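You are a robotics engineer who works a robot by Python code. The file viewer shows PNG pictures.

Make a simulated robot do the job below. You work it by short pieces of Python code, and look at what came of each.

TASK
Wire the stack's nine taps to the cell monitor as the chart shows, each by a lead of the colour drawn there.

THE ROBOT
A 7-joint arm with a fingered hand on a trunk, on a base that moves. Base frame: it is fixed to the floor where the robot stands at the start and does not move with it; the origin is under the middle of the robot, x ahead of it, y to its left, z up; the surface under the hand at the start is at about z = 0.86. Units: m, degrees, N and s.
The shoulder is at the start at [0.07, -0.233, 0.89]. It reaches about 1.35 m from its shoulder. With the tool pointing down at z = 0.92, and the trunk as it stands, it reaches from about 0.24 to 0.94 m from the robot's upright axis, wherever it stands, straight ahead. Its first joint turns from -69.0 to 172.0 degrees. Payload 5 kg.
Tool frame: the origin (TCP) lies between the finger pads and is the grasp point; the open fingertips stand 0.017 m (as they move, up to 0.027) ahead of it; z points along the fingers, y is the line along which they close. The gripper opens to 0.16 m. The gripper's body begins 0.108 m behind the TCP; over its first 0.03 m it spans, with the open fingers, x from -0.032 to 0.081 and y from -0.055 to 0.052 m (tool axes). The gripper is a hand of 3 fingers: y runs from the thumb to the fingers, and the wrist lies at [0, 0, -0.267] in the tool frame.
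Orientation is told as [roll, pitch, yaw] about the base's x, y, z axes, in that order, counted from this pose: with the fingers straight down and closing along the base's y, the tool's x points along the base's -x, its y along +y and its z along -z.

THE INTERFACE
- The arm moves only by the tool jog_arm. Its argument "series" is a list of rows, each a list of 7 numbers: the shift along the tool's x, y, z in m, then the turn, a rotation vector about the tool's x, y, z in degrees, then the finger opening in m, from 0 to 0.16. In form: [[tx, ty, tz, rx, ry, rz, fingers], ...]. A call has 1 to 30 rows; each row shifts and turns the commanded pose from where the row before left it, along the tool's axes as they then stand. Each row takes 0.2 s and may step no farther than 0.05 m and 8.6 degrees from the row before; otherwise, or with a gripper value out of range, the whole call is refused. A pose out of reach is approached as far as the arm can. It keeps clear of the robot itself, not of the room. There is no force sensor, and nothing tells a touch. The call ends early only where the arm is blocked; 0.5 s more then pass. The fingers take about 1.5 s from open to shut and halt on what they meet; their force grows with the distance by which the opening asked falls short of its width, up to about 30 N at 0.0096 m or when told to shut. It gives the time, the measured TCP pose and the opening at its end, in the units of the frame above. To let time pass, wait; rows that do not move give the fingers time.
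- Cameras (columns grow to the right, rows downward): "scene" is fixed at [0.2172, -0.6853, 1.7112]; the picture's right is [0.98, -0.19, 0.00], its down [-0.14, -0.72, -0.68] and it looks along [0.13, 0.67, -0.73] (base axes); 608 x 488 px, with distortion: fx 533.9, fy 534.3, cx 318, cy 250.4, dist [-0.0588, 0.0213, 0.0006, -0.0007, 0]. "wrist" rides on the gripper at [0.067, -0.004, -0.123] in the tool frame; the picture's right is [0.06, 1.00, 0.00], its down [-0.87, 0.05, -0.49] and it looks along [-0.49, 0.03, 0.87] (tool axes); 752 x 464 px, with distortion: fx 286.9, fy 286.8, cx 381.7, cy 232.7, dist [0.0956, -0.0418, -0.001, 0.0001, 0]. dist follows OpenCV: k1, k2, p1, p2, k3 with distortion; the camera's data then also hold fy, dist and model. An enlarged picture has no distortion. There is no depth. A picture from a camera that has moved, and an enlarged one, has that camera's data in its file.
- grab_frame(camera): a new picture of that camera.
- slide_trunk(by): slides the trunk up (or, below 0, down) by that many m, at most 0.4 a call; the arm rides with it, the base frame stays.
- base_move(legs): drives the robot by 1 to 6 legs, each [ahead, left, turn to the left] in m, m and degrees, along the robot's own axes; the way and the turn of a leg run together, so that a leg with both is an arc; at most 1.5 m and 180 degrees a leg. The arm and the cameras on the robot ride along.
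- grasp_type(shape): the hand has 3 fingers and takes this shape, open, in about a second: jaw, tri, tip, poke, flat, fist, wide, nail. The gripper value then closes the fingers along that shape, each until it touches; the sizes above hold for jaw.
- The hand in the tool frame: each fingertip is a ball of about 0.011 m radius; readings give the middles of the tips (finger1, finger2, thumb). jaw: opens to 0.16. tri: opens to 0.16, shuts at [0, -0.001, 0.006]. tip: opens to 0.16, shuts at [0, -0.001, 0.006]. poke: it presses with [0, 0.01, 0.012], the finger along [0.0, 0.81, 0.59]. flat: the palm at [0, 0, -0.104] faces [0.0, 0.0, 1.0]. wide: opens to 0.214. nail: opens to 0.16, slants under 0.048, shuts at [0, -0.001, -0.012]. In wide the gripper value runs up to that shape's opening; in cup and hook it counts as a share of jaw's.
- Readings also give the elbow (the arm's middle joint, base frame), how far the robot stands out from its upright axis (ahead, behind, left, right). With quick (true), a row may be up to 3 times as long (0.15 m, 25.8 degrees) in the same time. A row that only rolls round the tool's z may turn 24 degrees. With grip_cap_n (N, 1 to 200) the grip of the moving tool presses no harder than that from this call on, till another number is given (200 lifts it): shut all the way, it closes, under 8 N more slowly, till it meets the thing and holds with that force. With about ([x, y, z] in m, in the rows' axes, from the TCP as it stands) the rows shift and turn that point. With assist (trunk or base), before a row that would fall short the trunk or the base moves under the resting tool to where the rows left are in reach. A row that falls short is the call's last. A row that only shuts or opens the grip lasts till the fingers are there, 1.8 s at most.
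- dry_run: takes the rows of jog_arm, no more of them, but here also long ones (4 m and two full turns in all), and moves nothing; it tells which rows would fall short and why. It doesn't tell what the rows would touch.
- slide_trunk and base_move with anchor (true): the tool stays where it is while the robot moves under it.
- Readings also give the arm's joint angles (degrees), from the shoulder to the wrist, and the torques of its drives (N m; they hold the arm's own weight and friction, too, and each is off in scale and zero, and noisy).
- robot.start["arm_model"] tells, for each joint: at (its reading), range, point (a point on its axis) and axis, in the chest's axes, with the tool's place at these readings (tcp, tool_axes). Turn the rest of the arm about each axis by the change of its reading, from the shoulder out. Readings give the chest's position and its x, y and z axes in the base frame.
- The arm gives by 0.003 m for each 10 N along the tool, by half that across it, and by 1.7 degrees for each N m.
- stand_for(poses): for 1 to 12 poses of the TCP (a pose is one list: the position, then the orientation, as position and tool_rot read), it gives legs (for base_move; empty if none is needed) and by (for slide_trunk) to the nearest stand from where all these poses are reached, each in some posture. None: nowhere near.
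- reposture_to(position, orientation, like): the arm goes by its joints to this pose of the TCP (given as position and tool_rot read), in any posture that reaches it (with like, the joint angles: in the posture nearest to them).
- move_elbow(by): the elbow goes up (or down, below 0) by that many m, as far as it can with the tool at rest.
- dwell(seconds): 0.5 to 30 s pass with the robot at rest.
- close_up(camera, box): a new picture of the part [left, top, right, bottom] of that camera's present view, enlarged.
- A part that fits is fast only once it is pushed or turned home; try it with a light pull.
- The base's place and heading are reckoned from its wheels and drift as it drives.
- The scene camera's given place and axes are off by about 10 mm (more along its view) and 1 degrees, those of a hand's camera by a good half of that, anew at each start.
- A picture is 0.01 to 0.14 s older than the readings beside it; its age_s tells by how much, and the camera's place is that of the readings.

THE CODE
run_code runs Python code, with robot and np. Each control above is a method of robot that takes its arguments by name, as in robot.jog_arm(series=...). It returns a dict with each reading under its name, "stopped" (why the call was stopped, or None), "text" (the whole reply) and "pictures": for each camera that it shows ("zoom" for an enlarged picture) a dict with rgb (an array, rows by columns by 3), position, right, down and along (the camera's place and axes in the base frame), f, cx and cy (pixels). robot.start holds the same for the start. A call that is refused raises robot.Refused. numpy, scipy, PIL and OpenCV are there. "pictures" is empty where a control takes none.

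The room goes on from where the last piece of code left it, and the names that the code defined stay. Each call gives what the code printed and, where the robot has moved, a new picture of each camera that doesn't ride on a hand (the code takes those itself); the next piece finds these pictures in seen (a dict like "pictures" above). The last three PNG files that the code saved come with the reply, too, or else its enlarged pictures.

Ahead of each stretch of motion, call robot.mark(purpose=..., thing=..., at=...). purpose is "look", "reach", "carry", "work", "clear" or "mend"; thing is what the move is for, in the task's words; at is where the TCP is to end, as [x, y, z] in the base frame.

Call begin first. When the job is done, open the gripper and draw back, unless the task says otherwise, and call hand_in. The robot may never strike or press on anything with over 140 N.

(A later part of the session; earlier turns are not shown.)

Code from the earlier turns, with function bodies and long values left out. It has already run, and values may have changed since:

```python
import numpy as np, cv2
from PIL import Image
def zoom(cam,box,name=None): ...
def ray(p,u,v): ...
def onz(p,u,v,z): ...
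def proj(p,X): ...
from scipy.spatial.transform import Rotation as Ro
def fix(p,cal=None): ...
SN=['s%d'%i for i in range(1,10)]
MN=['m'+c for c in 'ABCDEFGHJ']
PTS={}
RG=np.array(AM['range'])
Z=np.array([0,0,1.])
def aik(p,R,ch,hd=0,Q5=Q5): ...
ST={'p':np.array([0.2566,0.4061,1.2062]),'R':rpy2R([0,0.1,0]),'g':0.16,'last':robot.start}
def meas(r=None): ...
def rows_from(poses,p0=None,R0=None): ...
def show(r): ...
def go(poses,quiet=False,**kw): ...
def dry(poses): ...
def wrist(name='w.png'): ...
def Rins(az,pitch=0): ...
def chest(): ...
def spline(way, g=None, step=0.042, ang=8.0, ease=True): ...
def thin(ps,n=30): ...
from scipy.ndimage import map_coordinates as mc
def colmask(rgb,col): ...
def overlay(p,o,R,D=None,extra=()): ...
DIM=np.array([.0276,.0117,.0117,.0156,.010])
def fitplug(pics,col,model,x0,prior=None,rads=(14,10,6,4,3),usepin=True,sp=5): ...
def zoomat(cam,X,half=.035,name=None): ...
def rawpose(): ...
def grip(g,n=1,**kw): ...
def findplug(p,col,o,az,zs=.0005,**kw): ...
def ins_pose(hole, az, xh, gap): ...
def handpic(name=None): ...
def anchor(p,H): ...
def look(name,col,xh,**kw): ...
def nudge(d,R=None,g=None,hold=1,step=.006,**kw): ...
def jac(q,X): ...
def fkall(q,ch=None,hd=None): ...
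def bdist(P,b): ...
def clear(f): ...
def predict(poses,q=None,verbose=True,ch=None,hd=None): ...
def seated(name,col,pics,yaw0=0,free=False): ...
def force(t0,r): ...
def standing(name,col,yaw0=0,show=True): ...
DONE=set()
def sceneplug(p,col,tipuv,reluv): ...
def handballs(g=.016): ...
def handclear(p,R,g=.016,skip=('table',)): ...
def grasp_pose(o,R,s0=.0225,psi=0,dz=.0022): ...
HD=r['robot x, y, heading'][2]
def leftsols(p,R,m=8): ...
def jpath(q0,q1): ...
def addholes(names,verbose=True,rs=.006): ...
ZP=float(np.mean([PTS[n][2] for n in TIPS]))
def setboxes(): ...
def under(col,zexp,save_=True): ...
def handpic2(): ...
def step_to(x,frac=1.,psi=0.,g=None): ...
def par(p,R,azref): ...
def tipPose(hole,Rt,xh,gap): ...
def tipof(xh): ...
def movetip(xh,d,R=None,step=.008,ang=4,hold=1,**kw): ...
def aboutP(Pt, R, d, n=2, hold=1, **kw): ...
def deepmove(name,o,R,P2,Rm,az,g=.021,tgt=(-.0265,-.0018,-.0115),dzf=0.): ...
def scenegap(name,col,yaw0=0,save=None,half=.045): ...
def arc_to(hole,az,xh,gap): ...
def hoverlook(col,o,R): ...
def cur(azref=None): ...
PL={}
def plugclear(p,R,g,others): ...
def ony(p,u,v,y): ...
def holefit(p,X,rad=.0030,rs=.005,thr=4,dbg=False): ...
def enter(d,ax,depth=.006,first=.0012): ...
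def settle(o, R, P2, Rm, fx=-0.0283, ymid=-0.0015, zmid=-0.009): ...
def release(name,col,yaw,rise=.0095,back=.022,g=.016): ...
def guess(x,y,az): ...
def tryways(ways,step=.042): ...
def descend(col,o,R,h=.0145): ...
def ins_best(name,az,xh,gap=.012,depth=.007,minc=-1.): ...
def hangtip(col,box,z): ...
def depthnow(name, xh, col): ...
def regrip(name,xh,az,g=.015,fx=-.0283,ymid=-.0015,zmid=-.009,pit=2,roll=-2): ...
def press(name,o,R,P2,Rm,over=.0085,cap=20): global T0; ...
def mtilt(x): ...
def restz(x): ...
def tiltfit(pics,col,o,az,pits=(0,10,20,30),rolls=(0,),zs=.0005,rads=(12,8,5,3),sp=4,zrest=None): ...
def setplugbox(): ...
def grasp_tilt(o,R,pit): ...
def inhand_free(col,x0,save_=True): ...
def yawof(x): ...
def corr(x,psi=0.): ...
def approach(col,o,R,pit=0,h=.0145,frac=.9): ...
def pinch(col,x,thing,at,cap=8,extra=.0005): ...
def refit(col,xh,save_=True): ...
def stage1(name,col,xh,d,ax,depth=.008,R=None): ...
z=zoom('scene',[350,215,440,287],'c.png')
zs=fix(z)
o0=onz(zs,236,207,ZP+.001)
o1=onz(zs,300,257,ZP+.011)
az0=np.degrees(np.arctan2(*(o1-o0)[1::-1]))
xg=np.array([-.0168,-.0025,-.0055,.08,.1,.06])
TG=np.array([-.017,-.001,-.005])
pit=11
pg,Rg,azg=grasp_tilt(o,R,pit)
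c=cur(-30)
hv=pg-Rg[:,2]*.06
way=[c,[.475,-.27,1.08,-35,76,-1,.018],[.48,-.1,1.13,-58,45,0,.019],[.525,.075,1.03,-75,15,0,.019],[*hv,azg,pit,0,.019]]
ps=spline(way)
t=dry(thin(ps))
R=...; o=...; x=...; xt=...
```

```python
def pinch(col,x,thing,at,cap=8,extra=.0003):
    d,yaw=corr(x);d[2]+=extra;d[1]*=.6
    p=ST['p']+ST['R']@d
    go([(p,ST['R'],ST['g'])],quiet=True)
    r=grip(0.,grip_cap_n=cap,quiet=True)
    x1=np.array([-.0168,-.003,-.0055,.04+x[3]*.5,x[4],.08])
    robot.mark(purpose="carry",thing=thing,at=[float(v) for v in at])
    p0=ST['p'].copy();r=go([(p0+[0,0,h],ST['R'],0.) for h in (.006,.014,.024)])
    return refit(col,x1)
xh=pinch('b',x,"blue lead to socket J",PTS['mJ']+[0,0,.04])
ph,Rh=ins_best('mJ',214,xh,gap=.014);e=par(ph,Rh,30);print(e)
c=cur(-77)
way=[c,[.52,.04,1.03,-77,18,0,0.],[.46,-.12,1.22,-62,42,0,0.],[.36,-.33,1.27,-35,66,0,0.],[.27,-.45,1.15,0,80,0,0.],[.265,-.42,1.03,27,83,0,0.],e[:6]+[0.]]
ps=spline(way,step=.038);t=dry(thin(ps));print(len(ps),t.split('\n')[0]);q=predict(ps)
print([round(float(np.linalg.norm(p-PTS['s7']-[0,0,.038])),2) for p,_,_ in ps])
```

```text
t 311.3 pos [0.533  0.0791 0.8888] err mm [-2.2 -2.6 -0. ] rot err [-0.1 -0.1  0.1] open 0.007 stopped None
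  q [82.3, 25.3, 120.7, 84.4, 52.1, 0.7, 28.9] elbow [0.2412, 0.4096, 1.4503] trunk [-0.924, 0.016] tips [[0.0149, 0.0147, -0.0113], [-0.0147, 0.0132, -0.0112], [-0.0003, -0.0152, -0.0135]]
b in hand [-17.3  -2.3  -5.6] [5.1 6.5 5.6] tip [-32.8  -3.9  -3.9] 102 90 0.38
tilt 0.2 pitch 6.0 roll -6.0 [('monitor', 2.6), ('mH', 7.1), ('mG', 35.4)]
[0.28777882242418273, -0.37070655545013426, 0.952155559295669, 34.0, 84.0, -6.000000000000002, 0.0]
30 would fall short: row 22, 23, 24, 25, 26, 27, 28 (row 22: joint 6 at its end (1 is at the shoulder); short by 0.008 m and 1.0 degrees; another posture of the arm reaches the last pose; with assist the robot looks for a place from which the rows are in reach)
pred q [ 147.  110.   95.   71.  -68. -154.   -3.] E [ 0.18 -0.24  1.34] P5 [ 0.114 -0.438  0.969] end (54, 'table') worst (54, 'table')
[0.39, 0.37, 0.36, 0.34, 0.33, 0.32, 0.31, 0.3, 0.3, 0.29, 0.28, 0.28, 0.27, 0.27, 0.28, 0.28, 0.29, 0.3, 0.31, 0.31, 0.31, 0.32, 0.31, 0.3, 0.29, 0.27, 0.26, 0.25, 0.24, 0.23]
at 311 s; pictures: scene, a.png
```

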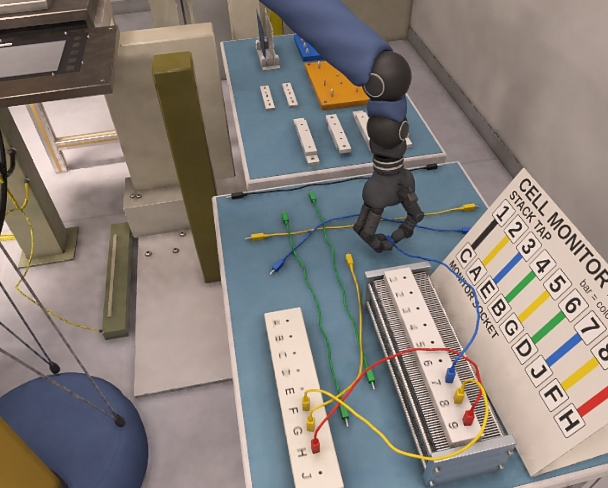

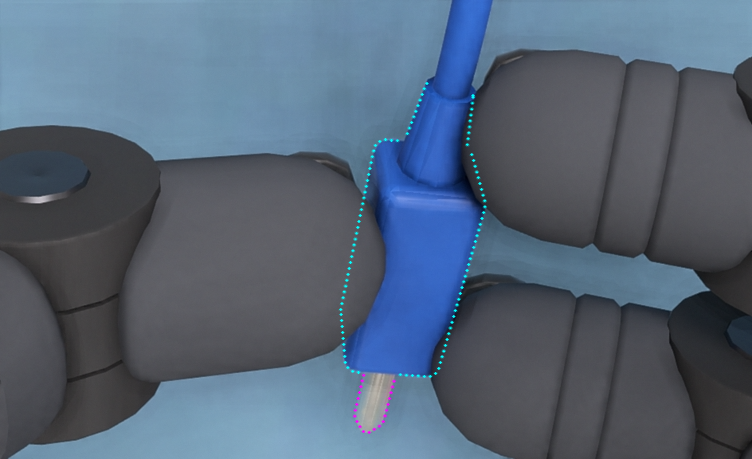

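```python
import itertools
def margin(q): return np.minimum(q-RG[:,0],RG[:,1]-q).min()
def track(ps,q=None):
    q=np.array(ST['last']['joint angles'] if q is None else q,float);Q=[]
    for p in ps: q=predict([p],q,verbose=False);Q.append(q)
    return np.array(Q)
cands=[]
for h1,p1,h2,p2,h3,p3,z2 in [(-75,55,-55,85,-10,90,1.22),(-75,60,-60,88,-15,88,1.2),(-70,50,-45,85,0,88,1.2),(-80,65,-60,90,-20,92,1.24)]:
    way=[c,[.515,.04,1.02,-77,24,0,0.],[.44,-.14,1.17,h1,p1,0,0.],[.32,-.36,z2,h2,p2,0,0.],[.235,-.48,1.16,h3,p3,0,0.],[.25,-.43,1.04,26,86,-3,0.],e[:6]+[0.]]
    ps=spline(way,step=.04);Q=track(ps);t=dry(thin(ps));print(len(ps),t.split('\n')[0][:140],np.round(Q[-1]),round(min(margin(q) for q in Q)),min(clear(fkall(q)) for q in Q),max(round(float(np.linalg.norm(p-PTS['s7']-[0,0,.038])),2) for p,_,_ in ps[8:]))
    cands.append(ps)
```

```text
31 every row is in reach [-38.   7. 100.  69. -76.  30.  88.] 8 (68, 'table') 0.36
31 every row is in reach [-38.   7. 100.  69. -75.  31.  88.] 9 (68, 'table') 0.36
29 every row is in reach [-38.   7. 101.  69. -76.  30.  87.] 8 (68, 'table') 0.35
31 every row is in reach [-39.   7.  99.  70. -74.  31.  88.] 9 (68, 'table') 0.36
at 311 s; pictures: scene
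```

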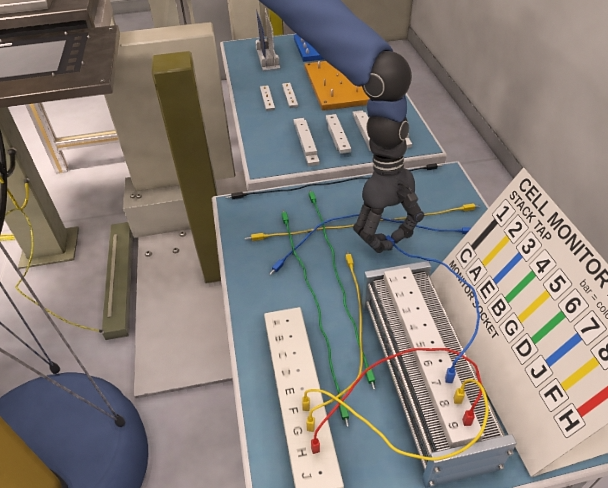

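```python
robot.mark(purpose="carry",thing="blue lead to socket J",at=[float(v) for v in ph])
ps=cands[0];k=int(np.argmin([np.linalg.norm(p-[.235,-.48,1.16]) for p,_,_ in ps]));print(k)
r=go(ps[:k+1]);xh=refit('b',xh)
```

```text
22
t 317.6 pos [ 0.2341 -0.4813  1.1559] err mm [-1.  -1.7  1.5] rot err [-0.1  0.3  0.2] open 0.0069 stopped None
  q [-15.9, 0.5, 133.2, 105.7, -62.7, -2.2, 118.8] elbow [-0.2757, -0.0681, 1.0023] trunk [-0.924, 0.016] tips [[0.0149, 0.0147, -0.0113], [-0.0151, 0.0131, -0.0121], [-0.0003, -0.0152, -0.0135]]
b in hand [-17.2  -2.6  -5.4] [5.3 5.6 6.1] tip [-32.7  -4.3  -4. ] 95 82 0.28
at 318 s; pictures: scene, a.png
```

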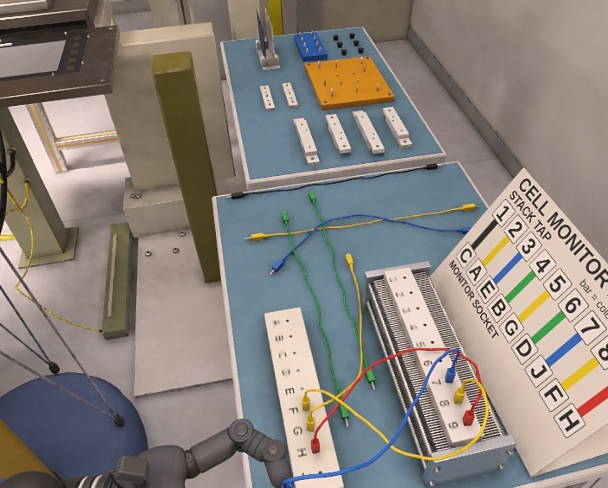

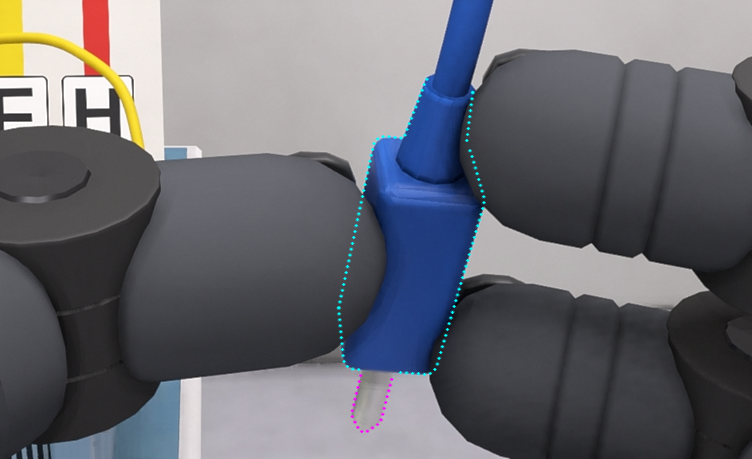

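```python
z=zoom('scene',[380,320,510,424],'b.png');w=wrist('c.png')
```

```text
at 318 s; pictures: b.png, c.png
```

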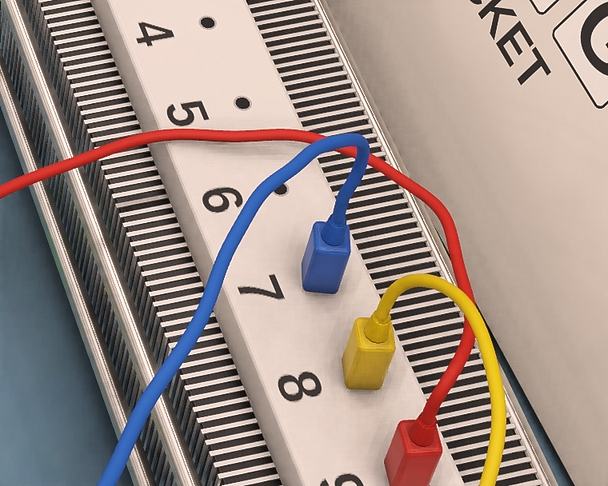

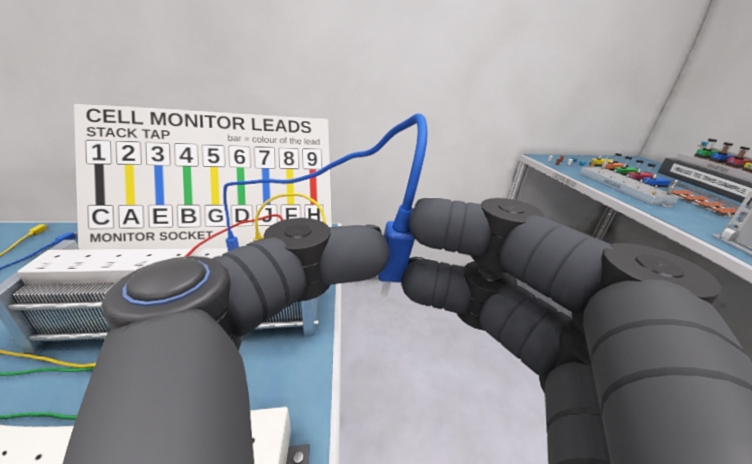

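```python
r=go(ps[k+1:]);print(clear(fkall(np.array(r['joint angles']))))
xh,d,ax=look('mJ','b',xh,sig=(.001,.001,.001,.1,.05,.1))
```

```text
t 319.7 pos [ 0.2879 -0.3738  0.9508] err mm [ 0.1 -3.1 -1.4] rot err [ 0.1 -0.1  0.1] open 0.0069 stopped None
  q [-42.3, 6.2, 93.0, 71.5, -67.1, 36.1, 92.1] elbow [-0.3102, -0.2748, 1.1275] trunk [-0.924, 0.016] tips [[0.0149, 0.0147, -0.0113], [-0.0151, 0.0131, -0.0121], [-0.0003, -0.0152, -0.0135]]
(70, 'table')
hand [-16.4  -2.7  -5.8] [4.6 6.7 5.9] (wrist only [-17.2  -2.6  -4.8] [5.6 6.1 6.1] ) 98 84 0.46 anchor [ 0.1 -1.2 -0.4] sd [0.2 0.1 0.2]
tip-hole mm [ 0.5 -3.2 11.8] front-hole [ 0.5 -3.3 27.4] lean deg [-0.2 -0.5] tcp [ 0.2887 -0.3744  0.9491]
at 320 s; pictures: scene, a.png, b.png
```

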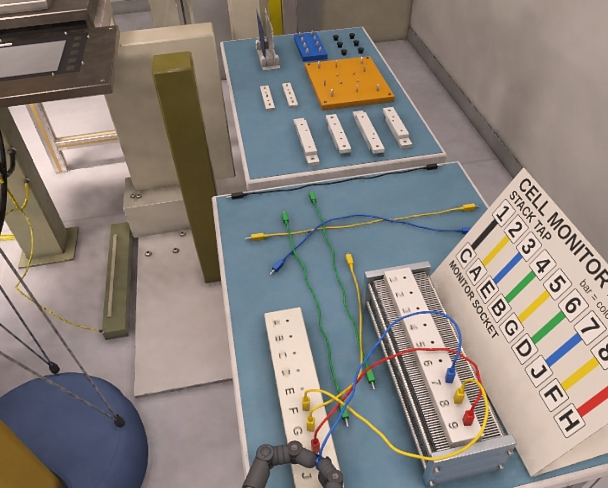

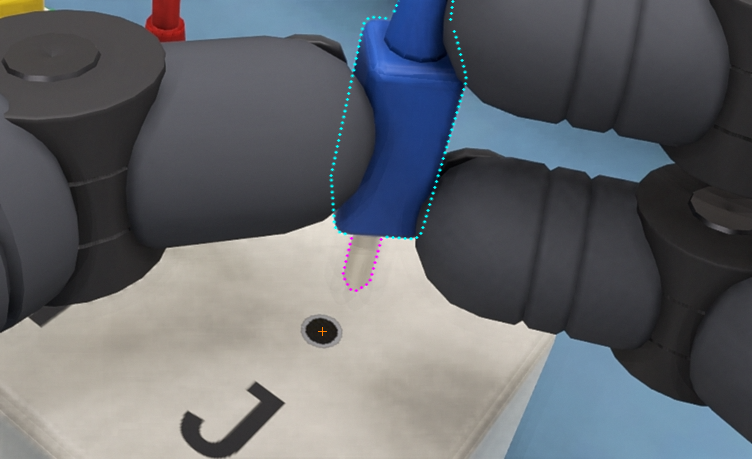

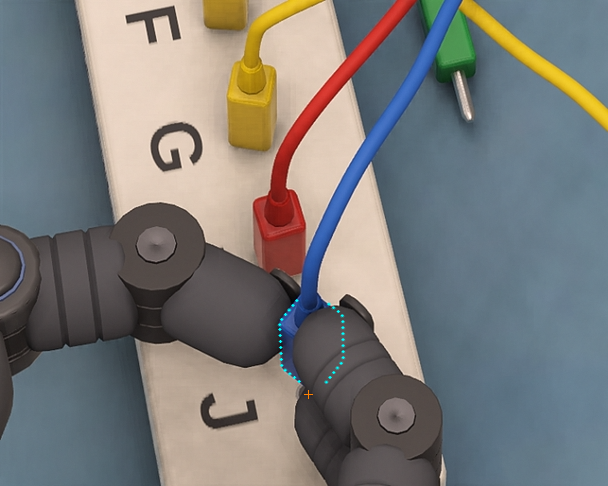

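```python
def depthnow(name,xh,col):
    zw=handpic();Pm,Rm=rawpose();N=SN if name[0]=='s' else MN;i=N.index(name);e=None
    for j in (i-1,i+1,i):
        if 0<=j<9 and N[j] not in DONE and e is None:
            u=proj(zw,PTS[N[j]])[0]
            if 20<u[0]<730 and 20<u[1]<440:
                h=holefit(zw,PTS[N[j]])
                if h is not None and h[1]>(.8 if j!=i else .6):
                    o,d=ray(zw,*h[0]);e=(PTS[N[j]]-o)-((PTS[N[j]]-o)@d)*d
    if e is None: print('no anchor');e=np.array([0,-.0015,.0005])
    a=dict(zw);a['position']=zw['position']+e;P2=Pm+e
    model=lambda x:(P2+Rm@x[:3],Rm@Ro.from_rotvec(x[3:]).as_matrix(),DIM)
    x,info=fitplug([a],col,model,xh,prior=lambda x:(x-xh)/np.array([.001,.001,.0004,.05,.02,.05]),usepin=False,rads=(8,5,3))
    o,R,_=model(x);print('hand',np.round(x[:3]*1000,1),np.round(np.degrees(x[3:]),1),'tip-hole',np.round((o-R[:,0]*DIM[3]-PTS[name])*1000,1),'lean',np.round(np.degrees(R[:2,0]),1),'anchor',np.round(e*1000,1),info['n'],info['inl'])
    Image.fromarray(overlay(a,o,R,extra=[PTS[name]])).save('a.png');return x,o-R[:,0]*DIM[3]-PTS[name]
xh2,d,ax,d2=stage1('mJ','b',xh,d,ax,depth=.0085)
```

```text
hand [-16.8  -2.6  -5.2] [4.7 6.8 5.8] (wrist only [-16.5  -2.6  -5.4] [3.8 7.9 5.6] ) 86 77 0.35 anchor [ 0.8 -1.5  0. ] sd [0.2 0.1 0.2]
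tip-hole mm [ 0.5 -0.1  5.2] front-hole [ 0.3 -0.2 20.8] lean deg [-0.4 -0.5] tcp [ 0.288  -0.3715  0.9429]
t 321.6 pos [ 0.2848 -0.3691  0.9302] err mm [-2.  -1.7  0.8] rot err [-0.1 -0.  -0. ] open 0.0069 stopped None
  q [-42.0, 6.5, 91.5, 69.5, -66.8, 36.9, 90.2] elbow [-0.3083, -0.2701, 1.1262] trunk [-0.924, 0.016] tips [[0.0148, 0.0133, -0.0118], [-0.0147, 0.0139, -0.0106], [-0.0003, -0.0152, -0.0135]]
  force on hand N [ 1.  -1.2  3.3]
hand [-16.3  -2.1  -5. ] [5.4 7.  4.6] tip-hole [ 0.1 -0.  -8.1] lean [-1.2  0.4] anchor [ 1.3 -1.4  0.6] 50 43
at 322 s; pictures: scene, b.png, a.png
```

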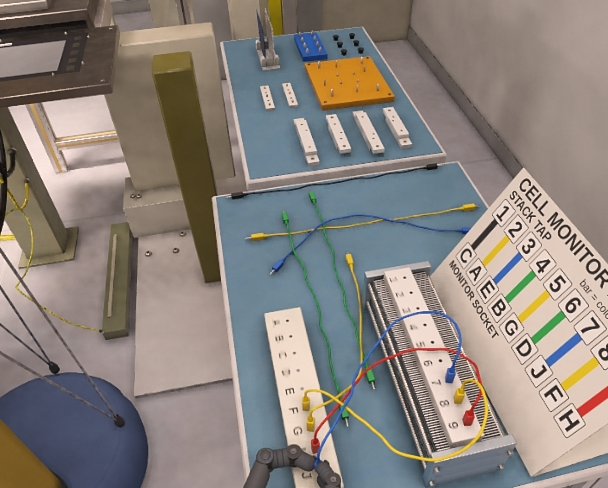

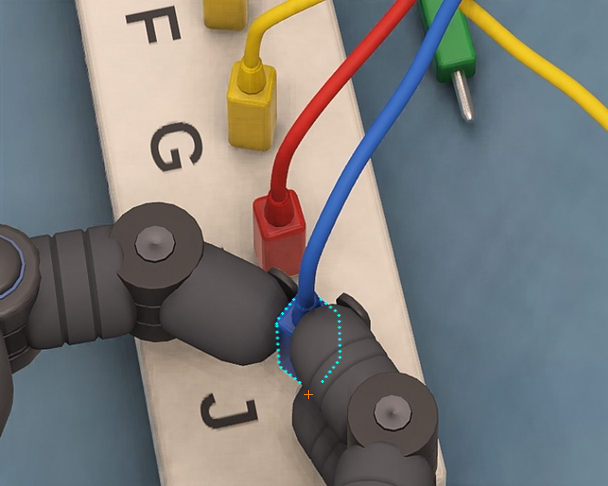

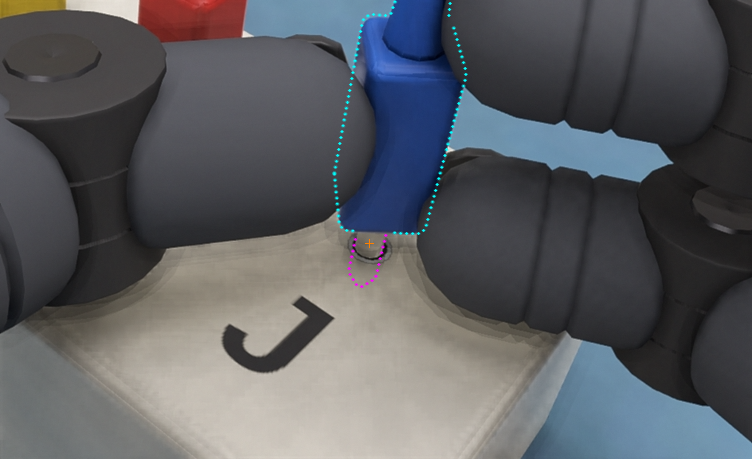

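```python
r=go(regrip('mJ',xh2,214,fx=-.029,ymid=-.001,zmid=-.008,pit=5,roll=-3))
o,R,P2,Rm=standing('mJ','b',38);dd=settle(o,R,P2,Rm);print(dd)
```

```text
move [ 1.3  1.1 12.6] [('mH', 5.8), ('monitor', 12.6)]
t 322.8 pos [ 0.2881 -0.3686  0.9435] err mm [-0.  -2.3  1.5] rot err [-0.2  0.2 -0. ] open 0.0139 stopped None
  q [-41.5, 6.1, 93.0, 70.9, -67.3, 36.3, 94.1] elbow [-0.3115, -0.2664, 1.1214] trunk [-0.924, 0.016] tips [[0.0151, 0.018, -0.0115], [-0.0147, 0.0195, -0.0107], [0.0004, -0.0192, -0.0135]]
mJ gap mm 8.0 yaw 37 tilt [-1.7 -1.9] off [-0.01 -0.  ] 97 86 0.39 sd 0.23
anchors [[1.5, -1.7, 0.6]] plug in tool [-28.6  -2.   -5.6] [3.2 5.8 0.4] tcp [ 0.2883 -0.3701  0.9418]
[ 0.0009  0.001  -0.0005]
at 323 s; pictures: scene, a.png, b.png
```

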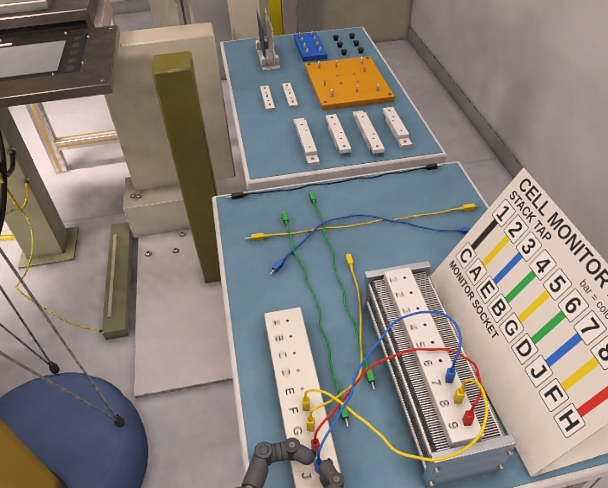

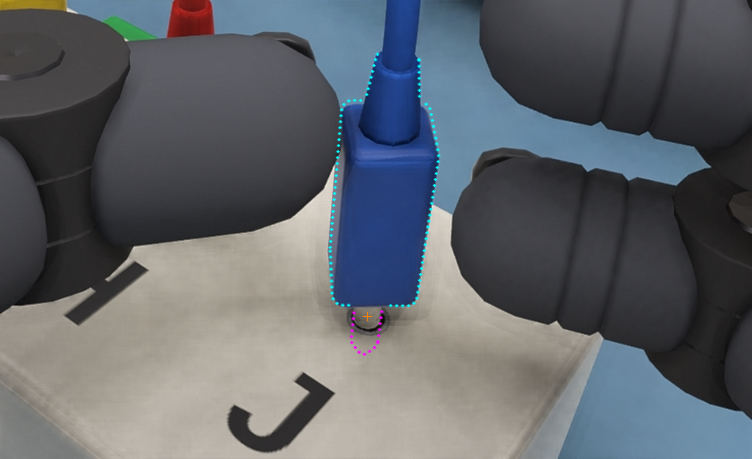

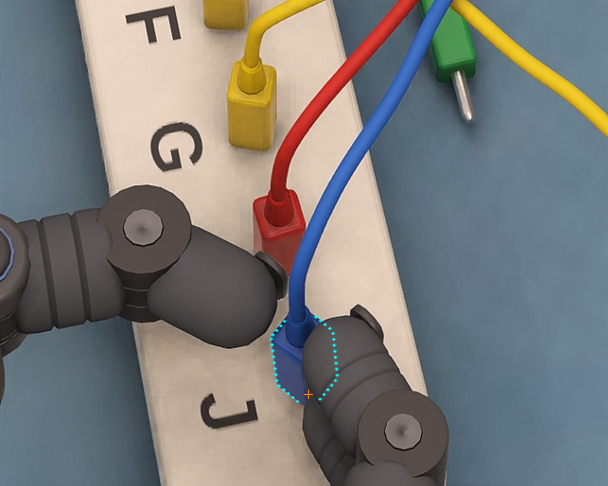

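```python
F,tr=press('mJ',o,R,P2,Rm,over=.0115)
```

```text
t 326.6 pos [ 0.2886 -0.368   0.9331] err mm [-1.4 -1.9 11. ] rot err [-0.4  0.  -0.1] open 0.0012 stopped None
  q [-41.6, 7.1, 91.8, 68.6, -67.1, 37.2, 92.6] elbow [-0.3008, -0.2729, 1.1206] trunk [-0.924, 0.016] tips [[0.0152, 0.0066, -0.0122], [-0.0156, 0.0141, -0.0123], [-0.0001, -0.0143, -0.0133]]
  force on hand N [-3.3 -0.5 31.1]
gap 8.0 travel [  0.1  -0.8 -10.3]
at 327 s; pictures: scene, c.png
```

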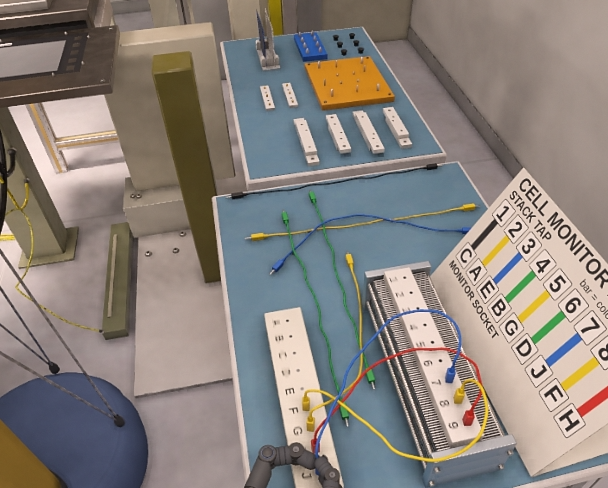

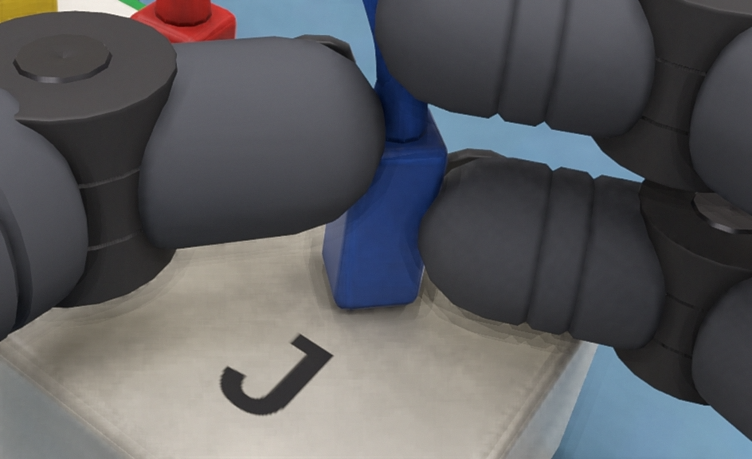

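```python
o,R,P2,Rm=release('mJ','b',40,rise=.0135)
DONE.add('mJ');setplugbox()
zs=zoomat('scene',PTS['mH']+[0,0,.006],.05)
for n,cc,y in (('mJ','b',40),('mH','r',0),('mG','y',-22)): seated(n,cc,[zs],y,free=True)
w=wrist('c.png')
```

```text
force on hand N [-0.8 -0.5 -3.5]
t 329.0 pos [ 0.2688 -0.3804  0.9455] err mm [-3.  -2.   1.9] rot err [0.2 0.1 0.1] open 0.016 stopped None
  q [-42.7, 5.5, 92.8, 70.3, -68.0, 38.2, 93.5] elbow [-0.3183, -0.2738, 1.127] trunk [-0.924, 0.016] tips [[0.0153, 0.0193, -0.0119], [-0.0151, 0.0184, -0.012], [0.0, -0.0202, -0.0127]]
mJ gap mm 4.07 yaw 54 tilt [ 2.4 -0.2] off [ 0.05 -0.16] 80 56 0.63 sd 0.22
anchors [[3.7, -1.9, 2.5]] plug in tool [-34.6  -2.9  12.8] [19.5  7.1  3.5] tcp [ 0.2741 -0.3812  0.9455]
mJ gap mm 1.28 yaw 48 tilt [-0.5  0.2] off [-0.01  0.  ] 24 24 0.36 sd 1.95
mH gap mm 0.62 yaw 3 tilt [0.7 0.5] off [-0.05  0.01] 35 33 0.3 sd 1.09
mG gap mm 1.16 yaw -22 tilt [-0.2  0.7] off [ 0.04 -0.01] 41 39 0.27 sd 0.95
at 329 s; pictures: scene, a.png, b.png, c.png
```

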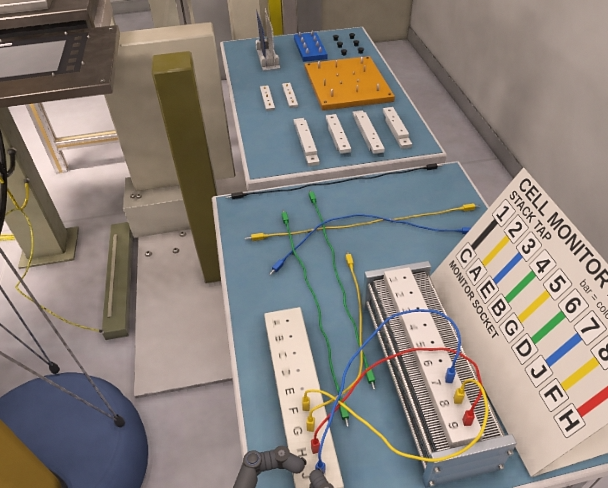

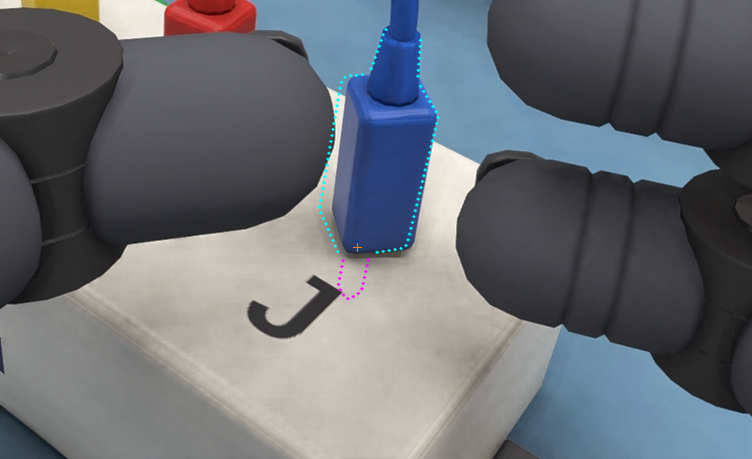

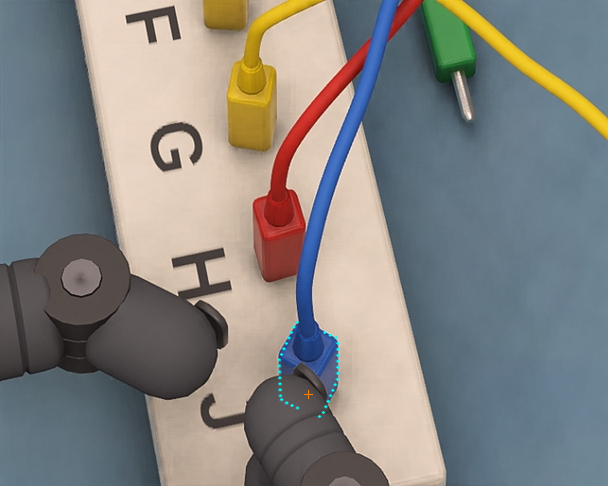

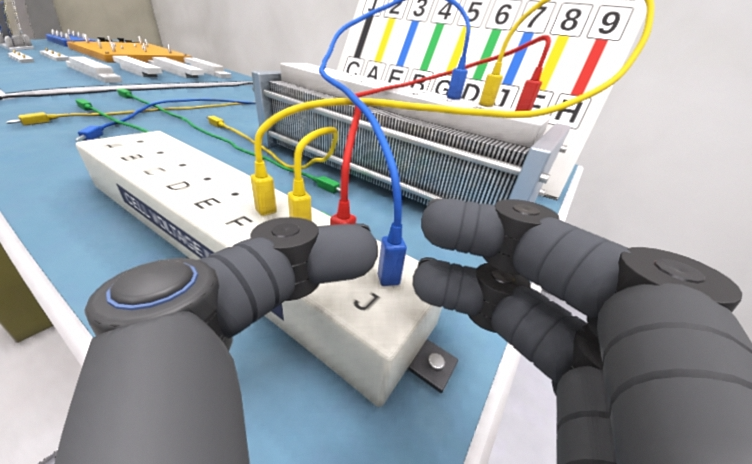

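```python
def jointgap(names,holes,cols,yaws,save=None):
    pics={n:zoomat('wrist',PTS[n]+[0,0,.018],.024) for n in names}
    obs=[]
    for n in holes:
        zz=zoomat('wrist',PTS[n],.012);h=holefit(zz,PTS[n])
        if h is not None and h[1]>.75: obs.append((zz,n,h[0]))
    out={}
    for n,c,y in zip(names,cols,yaws):
        p=pics[n];H=PTS[n];best=None
        for dy in (-.25,0,.25):
            model=lambda x:(H+x[:3],Ro.from_rotvec([x[4],x[5],0]).as_matrix()@Rins(180+np.degrees(x[3])),DIM)
            ray_=(H-p['position'])/np.linalg.norm(H-p['position'])
            x,info=fitplug([p],c,model,[0,0,0,np.radians(y)+dy,0,0],prior=lambda x:np.r_[x[:3]@ray_/.0002,x[4:]/.01],usepin=False,rads=(20,12,6,4,3))
            if best is None or info['inl']>best[1]['inl']: best=(x,info)
        x,info=best;out[n]=(x[:3],ray_);print(n,'apparent shift',np.round(x[:3]*1000,2),'yaw',round(np.degrees(x[3])),info['n'],info['inl'],info['med'])
        if save and n in save: Image.fromarray(overlay(p,*model(x)[:2])).save(save[n])
    for zz,n,u in obs:
        o,d=ray(zz,*u);e=-((PTS[n]-o)-((PTS[n]-o)@d)*d);out[n]=(e,d);print(n,'hole shift',np.round(e*1000,2))
    return out
def solvegap(out,target):
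    # common shift of the scene + height of the target plug
    A=[];b=[]
    for n,(s,d) in out.items():
        P=np.eye(3)-np.outer(d,d);w=1 if abs(PTS[n][1]-PTS[target][1])<.08 else .4
        A.append(w*np.c_[P,P@Z*(n==target)]);b.append(w*P@s)
    A.append(np.c_[np.eye(3)*.05,np.zeros(3)]);b.append(np.zeros(3))
    A=np.concatenate(A);b=np.concatenate(b);x=np.linalg.lstsq(A,b,rcond=None)[0];print('shift',np.round(x[:3]*1000,2),'gap rel',round(x[3]*1000,2),'res',np.round(np.abs(A@x-b).max()*1000,2))
out=jointgap(['mJ','mH','mG','mF'],['mE','mD'],'bryy',[48,3,-22,-16],save={'mJ':'a.png','mH':'b.png'});solvegap(out,'mJ')
```

```text
mJ apparent shift [-0.89  1.42 -0.22] yaw 47 106 88 0.31
mH apparent shift [-1.04  0.76 -0.4 ] yaw 8 62 41 0.81
mG apparent shift [-0.98  0.95  0.12] yaw -24 102 79 0.44
mF apparent shift [-1.03  0.75  0.05] yaw -17 142 123 0.28
mE hole shift [-0.98  0.68  0.25]
mD hole shift [-1.06  0.64  0.3 ]
shift [-0.76  1.25 -0.37] gap rel 0.11 res 0.29
at 329 s; pictures: a.png, b.png
```

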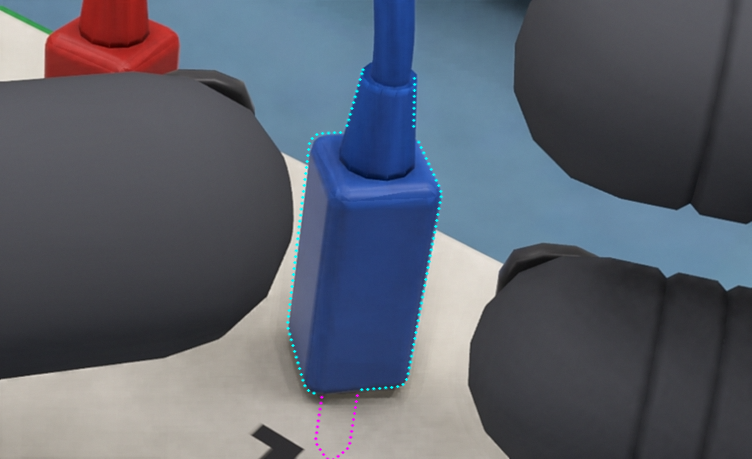

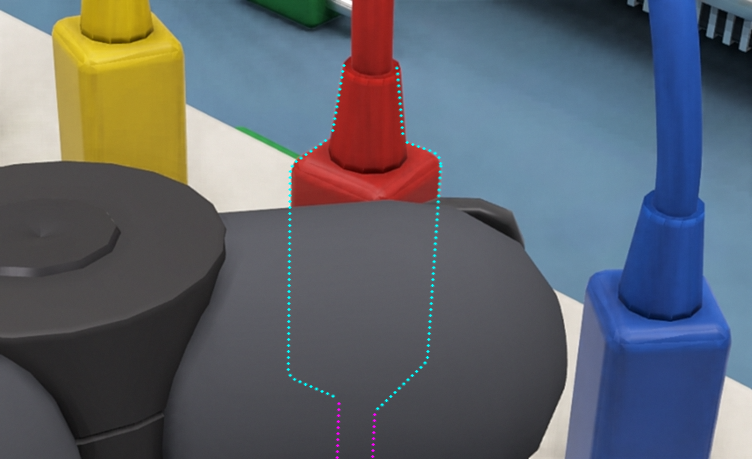

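```python
W=fix(robot.grab_frame(camera='wrist')['pictures']['wrist']);S=fix(zoom('scene',[300,280,510,448],'a.png'))
def trace(col,pts,zr=(.92,1.2)):
    M=cv2.GaussianBlur(colmask(W['rgb'],col),(0,0),1.2)
    for u,v in pts:
        zs_=np.arange(*zr,.002);P=np.array([onz(S,u,v,z) for z in zs_]);U=proj(W,P)
        ok=(U[:,0]>0)&(U[:,0]<751)&(U[:,1]>0)&(U[:,1]<463);m=np.where(ok,mc(M,[U[:,1],U[:,0]],order=1),0)
        pk=[i for i in range(1,len(m)-1) if m[i]>.25 and m[i]>=m[i-1] and m[i]>m[i+1]]
        print((u,v),[np.round(P[i],3).tolist() for i in pk],'out of view above z',zs_[ok].max() if ok.any() else None)
from scipy import ndimage
def cordpts(col,cols_):
    M=colmask(S['rgb'],col)>.6;out=[]
    for u in cols_:
        l,n=ndimage.label(M[:,u])
        for k in range(1,n+1):
            v=np.nonzero(l==k)[0]
            if 3<=len(v)<30: out.append((u,int(v.mean())))
    return out
trace('b',cordpts('b',[100,140,180,220,260,300,340,380,420,450]))
trace('r',cordpts('r',[120,180,240,300,360,420,480]))
```

```text
(100, 358) [[0.318, -0.313, 0.986], [0.312, -0.335, 1.03]] out of view above z 1.116
(140, 240) [[0.354, -0.252, 0.99], [0.352, -0.26, 1.004], [0.327, -0.342, 1.14]] out of view above z 1.1440000000000001
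(180, 187) [[0.385, -0.221, 0.986], [0.383, -0.229, 0.998], [0.348, -0.327, 1.152], [0.347, -0.33, 1.156]] out of view above z 1.1600000000000001
(220, 144) [[0.418, -0.193, 0.978], [0.409, -0.215, 1.012], [0.367, -0.319, 1.166], [0.366, -0.321, 1.17]] out of view above z 1.1740000000000004
(260, 107) [[0.451, -0.167, 0.97], [0.436, -0.2, 1.018], [0.386, -0.312, 1.178]] out of view above z 1.1880000000000002
(300, 92) [[0.481, -0.154, 0.96], [0.457, -0.202, 1.028]] out of view above z 1.1960000000000002
(340, 86) [[0.511, -0.147, 0.948], [0.477, -0.209, 1.036]] out of view above z 1.1980000000000004
(380, 89) [[0.542, -0.142, 0.93], [0.494, -0.223, 1.046]] out of view above z 1.1980000000000004
(420, 107) [[0.517, -0.228, 1.03]] out of view above z 1.1980000000000004
(420, 287) [[0.496, -0.305, 0.976]] out of view above z 1.1720000000000002
(450, 143) [[0.515, -0.267, 1.05]] out of view above z 1.1980000000000004
(450, 214) [[0.506, -0.297, 1.032]] out of view above z 1.1900000000000004
(120, 346) [[0.332, -0.299, 0.968], [0.331, -0.303, 0.976], [0.329, -0.309, 0.988]] out of view above z 1.12
(180, 269) [] out of view above z 1.1440000000000001
(240, 227) [[0.423, -0.225, 0.938], [0.419, -0.233, 0.952], [0.414, -0.245, 0.972]] out of view above z 1.1620000000000004
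(300, 204) [[0.451, -0.238, 0.972]] out of view above z 1.1740000000000004
(360, 197) [[0.485, -0.243, 0.976]] out of view above z 1.1840000000000002
(420, 198) [[0.515, -0.255, 0.982]] out of view above z 1.1900000000000004
(480, 225) [] out of view above z 1.1920000000000002
at 329 s; pictures: a.png
```

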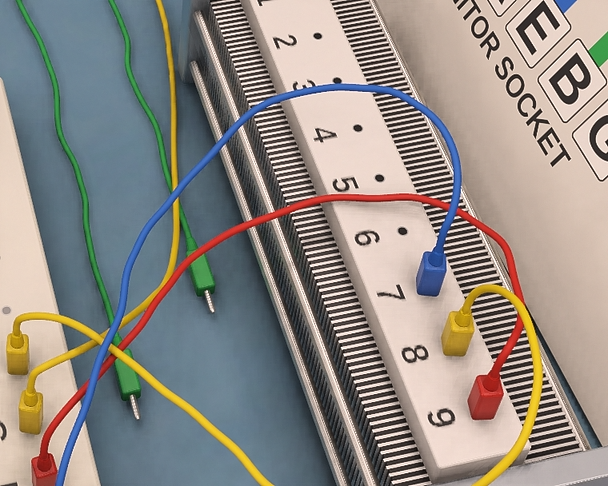

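```python
z=zoom('scene',[255,180,345,252],'b.png');zs=fix(z)
o,R=PL['G1n'];o,R=findplug(zs,'g',o,-91,rads=(10,6,4,3),sp=3);PL['G1n']=(o,R)
pg,Rg,azg=grasp_tilt(o,R,0);print(pg,azg)
c=cur(30)
way=[c,[.255,-.385,1.05,26,85,-2,.018],[.27,-.27,1.14,-20,84,0,.019],[.30,-.05,1.14,-58,52,0,.019],[.33,.18,1.03,-86,8,0,.019],[pg[0],pg[1],.925,azg,0,0,.019]]
ps=spline(way);t=dry(thin(ps));print(len(ps),t.split('\n')[0]);Q=track(ps);print(np.round(Q[-1]),round(min(margin(q) for q in Q)),min(clear(fkall(q)) for q in Q))
if t.startswith('every') and Q[-1][5]>-60:
    robot.mark(purpose="reach",thing="green lead for tap 6 and socket D",at=[float(v) for v in pg])
    r=go(ps);o,R=hoverlook('g',o,R)
```

```text
g front [0.3303 0.2491 0.8666] az -90.1 pitch 0.9 75 61 0.3
[0.3293 0.2321 0.8616] -90.11068359821265
25 every row is in reach
[ 89.   7. 122. 110.  60. -12.  38.] 5 (99, 'table')
t 331.9 pos [ 0.258  -0.3632  1.0989] err mm [ -71.3 -595.3  173.9] rot err [-60.5 -73.3  81.9] open 0.0179 stopped None
  q [-19.6, -1.7, 124.5, 103.8, -72.6, 4.6, 115.9] elbow [-0.3101, -0.0877, 1.0136] trunk [-0.924, 0.016] tips [[0.016, 0.019, -0.0121], [-0.0148, 0.0209, -0.0118], [-0.0008, -0.0214, -0.0129]]
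Traceback (most recent call last):
  File "code55", line 8, in lie
    x,info=fitplug(pics,col,mlie,[o[0],o[1],ZP,np.radians(az),0],prior=lambda x:[(x[2]-ZP)/zs,x[4]/np.radians(2.5)],**kw)
           ~~~~~~~^^^^^^^^^^^^^^^^^^^^^^^^^^^^^^^^^^^^^^^^^^^^^^^^^^^^^^^^^^^^^^^^^^^^^^^^^^^^^^^^^^^^^^^^^^^^^^^^^^^^^^^
  File "code54", line 18, in fitplug
    s=least_squares(res,x,x_scale=1e-3);x=s.x
  File "code54", line 16, in res
    r=raw(x);r=np.sign(r)*c*np.sqrt(np.log1p((r/c)**2))*.5
  File "code54", line 14, in raw
    return np.concatenate(r)
           ~~~~~~~~~~~~~~^^^
ValueError: need at least one array to concatenate
at 332 s; pictures: scene, b.png
```

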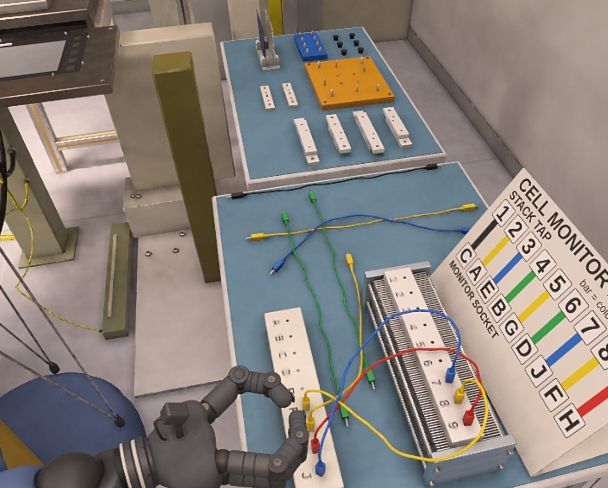

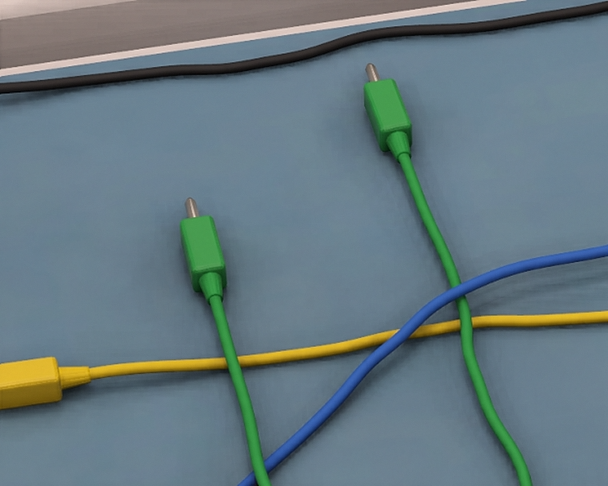

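```python
print(r['text'])
def go(poses,quiet=False,**kw):
    for i in range(0,len(poses),30):
        ps=poses[i:i+30]
        r=robot.jog_arm(series=rows_from(ps),**kw)
        ST['last']=r;pm,Rm=meas(r)
        if r['stopped'] or np.linalg.norm(pm-ps[-1][0])>.025 or np.degrees(Ro.from_matrix(Rm.T@ps[-1][1]).magnitude())>4:
            print(r['text'][:600]);ST['p'],ST['R']=pm,Rm;raise RuntimeError('move ended short')
        ST['p'],ST['R'],ST['g']=ps[-1]
    if not quiet: show(r)
    return r
pm,Rm=meas(r)
for i,(p_,R_,g_) in enumerate(ps[:10]): print(i,np.round((p_-pm)*1000,1),round(np.degrees(Ro.from_matrix(Rm.T@R_).magnitude()),1))
```

```text
time: 331.9
position: [0.258, -0.3632, 1.0989]
tool_rot: [11.9, 84.5, -155.9]
opening: 0.0179
shape: nail
fingertips: [[0.016, 0.019, -0.0121], [-0.0148, 0.0209, -0.0118], [-0.0008, -0.0214, -0.0129]]
joint angles: [-19.6, -1.7, 124.5, 103.8, -72.6, 4.6, 115.9]
joint torques: [-24.17, 15.19, 5.73, 14.77, 1.71, 1.46, -0.09]
elbow: [-0.3101, -0.0877, 1.0136]
out of reach, approached as far as the arm can: row 5 (row 5: the arm would meet the robot's body; short by 0.017 m and 5.0 degrees)
joints allow a turn about the tool's z of: [60.0, 0.0]
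trunk travel left (down, up): [-0.924, 0.016]
robot x, y, heading: [-0.4641, 0.1535, 62.2]
stands out: [0.28, 0.426, 0.28, 0.909]
chest position: [-0.4593, 0.146, 1.5342]
chest axes: [[0.465, 0.8853, 0.0014], [-0.8853, 0.465, 0.0041], [0.0029, -0.0031, 1.0]]
0 [   6.   -19.8 -114.5] 20.2
1 [ -0.9 -21.6 -73.2] 17.1
2 [ -2.7 -19.5 -33.7] 10.7
3 [-0.9 -5.8 -8.6] 2.7
4 [ 1.4 12.4  9.6] 5.3
5 [ 4.2 33.4 23.7] 13.3
6 [ 7.2 56.5 34.2] 21.2
7 [10.6 82.2 40.4] 29.2
8 [ 14.6 112.4  41.1] 37.1
9 [ 19.2 146.5  41.1] 44.5
at 332 s; pictures: none, as the robot has not moved
```

```python
ST['p'],ST['R']=pm,Rm;ST['g']=.019
c=cur(20);print(c)
way=[c,[.32,-.385,1.16,0,85,0,.019],[.37,-.31,1.19,-38,82,0,.019],[.37,-.08,1.15,-68,50,0,.019],[.335,.18,1.03,-88,8,0,.019],[pg[0],pg[1],.925,azg,0,0,.019]]
ps=spline(way);t=dry(thin(ps));print(len(ps),t.split('\n')[0]);Q=track(ps);print(np.round(Q[-1]),round(min(margin(q) for q in Q)),min(clear(fkall(q)) for q in Q))
print([np.round(fkall(q)['E'][:2],2).tolist() for q in Q[:12]])
if t.startswith('every') and Q[-1][5]>-60:
    r=go(ps);o,R=hoverlook('g',o,R)
```

```text
[0.258, -0.3632, 1.0989, 12.146541099124306, 84.6185532597636, -1.137469974426364, 0.019]
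24 every row is in reach
[ 92.  10. 126. 111.  55. -10.  36.] 13 (166, 'table')
[[-0.27, -0.08], [-0.23, -0.07], [-0.19, -0.02], [-0.16, 0.04], [-0.12, 0.11], [-0.08, 0.19], [-0.04, 0.27], [0.0, 0.36], [0.04, 0.43], [0.06, 0.48], [0.07, 0.52], [0.08, 0.54]]
t 338.2 pos [0.3261 0.2322 0.9257] err mm [-3.2  0.1  0.7] rot err [-0.3 -0.1 -0.2] open 0.0184 stopped None
  q [84.3, 4.5, 117.0, 111.4, 66.7, -15.0, 38.5] elbow [0.1018, 0.5564, 1.4581] trunk [-0.924, 0.016] tips [[0.016, 0.019, -0.0121], [-0.0148, 0.0209, -0.0118], [-0.0008, -0.0214, -0.0129]]
g front [0.3294 0.2496 0.8668] az -90.1 pitch 0.8 127 118 0.47
at 338 s; pictures: scene, a.png
```

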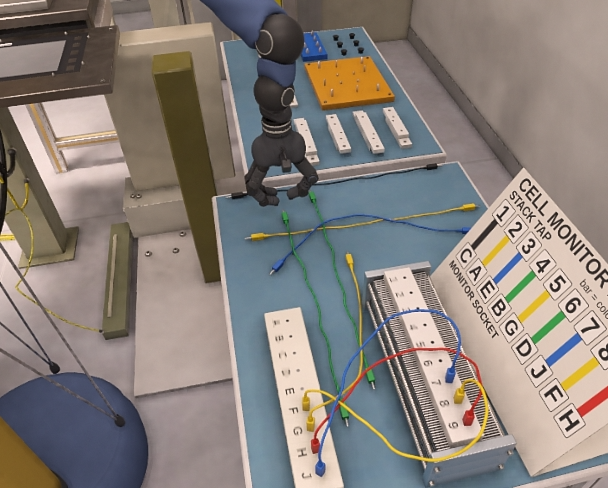

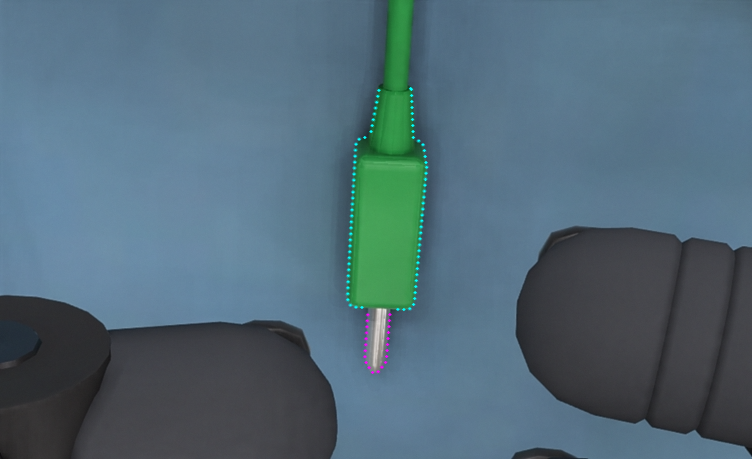

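```python
x=approach('g',o,R,-2)
```

```text
g in hand [-17.1  -2.3   9.6] [ 0.1  2.4 -0.2] 153 131 0.39
corr [-0.2 -1.4 14.6] -0.2
g in hand [-17.9   0.8  -4.3] [-1.3  1.9  0. ] 144 132 0.41
corr [-0.9  1.8  0.7] 0.0 None
at 340 s; pictures: scene, a.png
```

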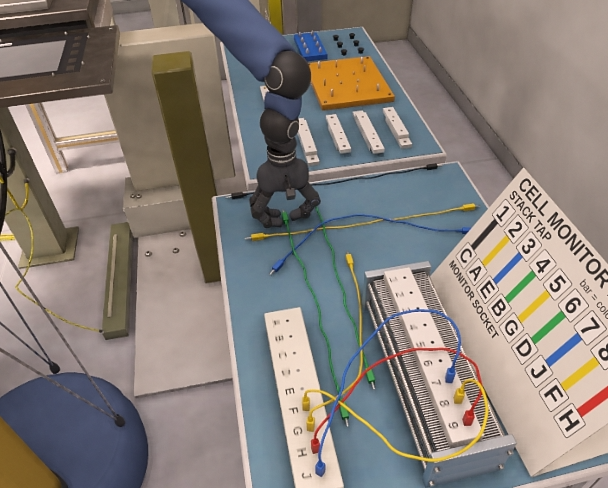

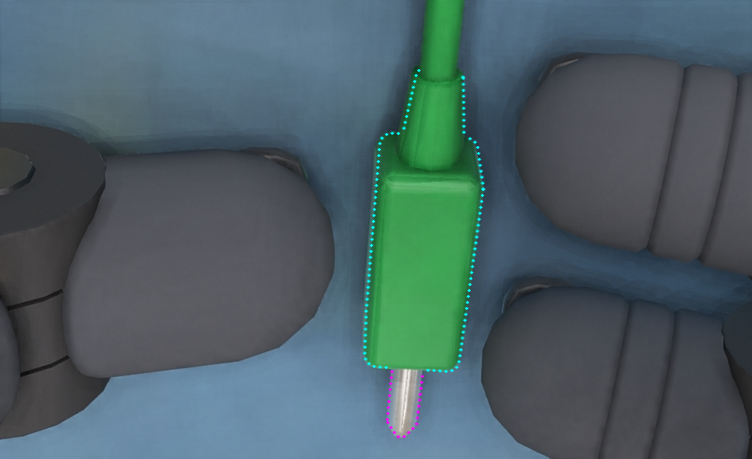

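```python
xh=pinch('g',x,"green lead to tap 6",PTS['s6']+[0,0,.04])
def gripok(xh): return -.020<xh[0]<-.014 and xh[2]<-.003 and abs(xh[4])<.2
if gripok(xh):
    c=cur(-90)
    wayA=[c,[.333,.222,1.05,-90,0,0,0.],[.34,.17,1.29,-88,0,0,0.],[.36,.145,1.40,-82,0,0,0.],[.43,.16,1.41,-68,0,0,0.],[.495,.185,1.385,-55,0,0,0.]]
    psA=spline(wayA,step=.035);t=dry(thin(psA));print(len(psA),t.split('\n')[0]);q=predict(psA)
    if t.startswith('every'):
        r=go(psA+[psA[-1]]);xh=refit('g',xh)
```

```text
t 342.7 pos [0.3295 0.2349 0.8826] err mm [-1.8  1.4 -2.8] rot err [-0.1  0.2 -0.1] open 0.0067 stopped None
  q [81.5, 6.5, 120.5, 107.5, 65.6, -18.2, 39.7] elbow [0.1166, 0.5406, 1.4344] trunk [-0.924, 0.016] tips [[0.015, 0.015, -0.012], [-0.0154, 0.0129, -0.0127], [-0.0002, -0.0165, -0.013]]
g in hand [-16.7  -2.3  -6. ] [2.4 1.7 4.5] tip [-32.2  -3.5  -5.6] 119 102 0.32
20 every row is in reach
pred q [122.  13.  92.  99.  74.  29.   2.] E [0.14 0.43 1.82] P5 [0.459 0.158 1.734] end (459, 'chart') worst (161, 'table')
t 347.4 pos [0.492  0.1847 1.3851] err mm [-3.  -0.3  0.1] rot err [ 0.   0.  -0.1] open 0.0066 stopped None
  q [125.3, 13.0, 94.7, 100.1, 69.8, 31.0, 0.0] elbow [0.1285, 0.4159, 1.8422] trunk [-0.924, 0.016] tips [[0.0148, 0.0129, -0.0124], [-0.0154, 0.0129, -0.0127], [-0.0002, -0.0165, -0.013]]
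g in hand [-16.9  -2.5  -6.3] [2.5 1.1 4.5] tip [-32.4  -3.7  -6.1] 114 94 0.36
at 348 s; pictures: scene, a.png
```

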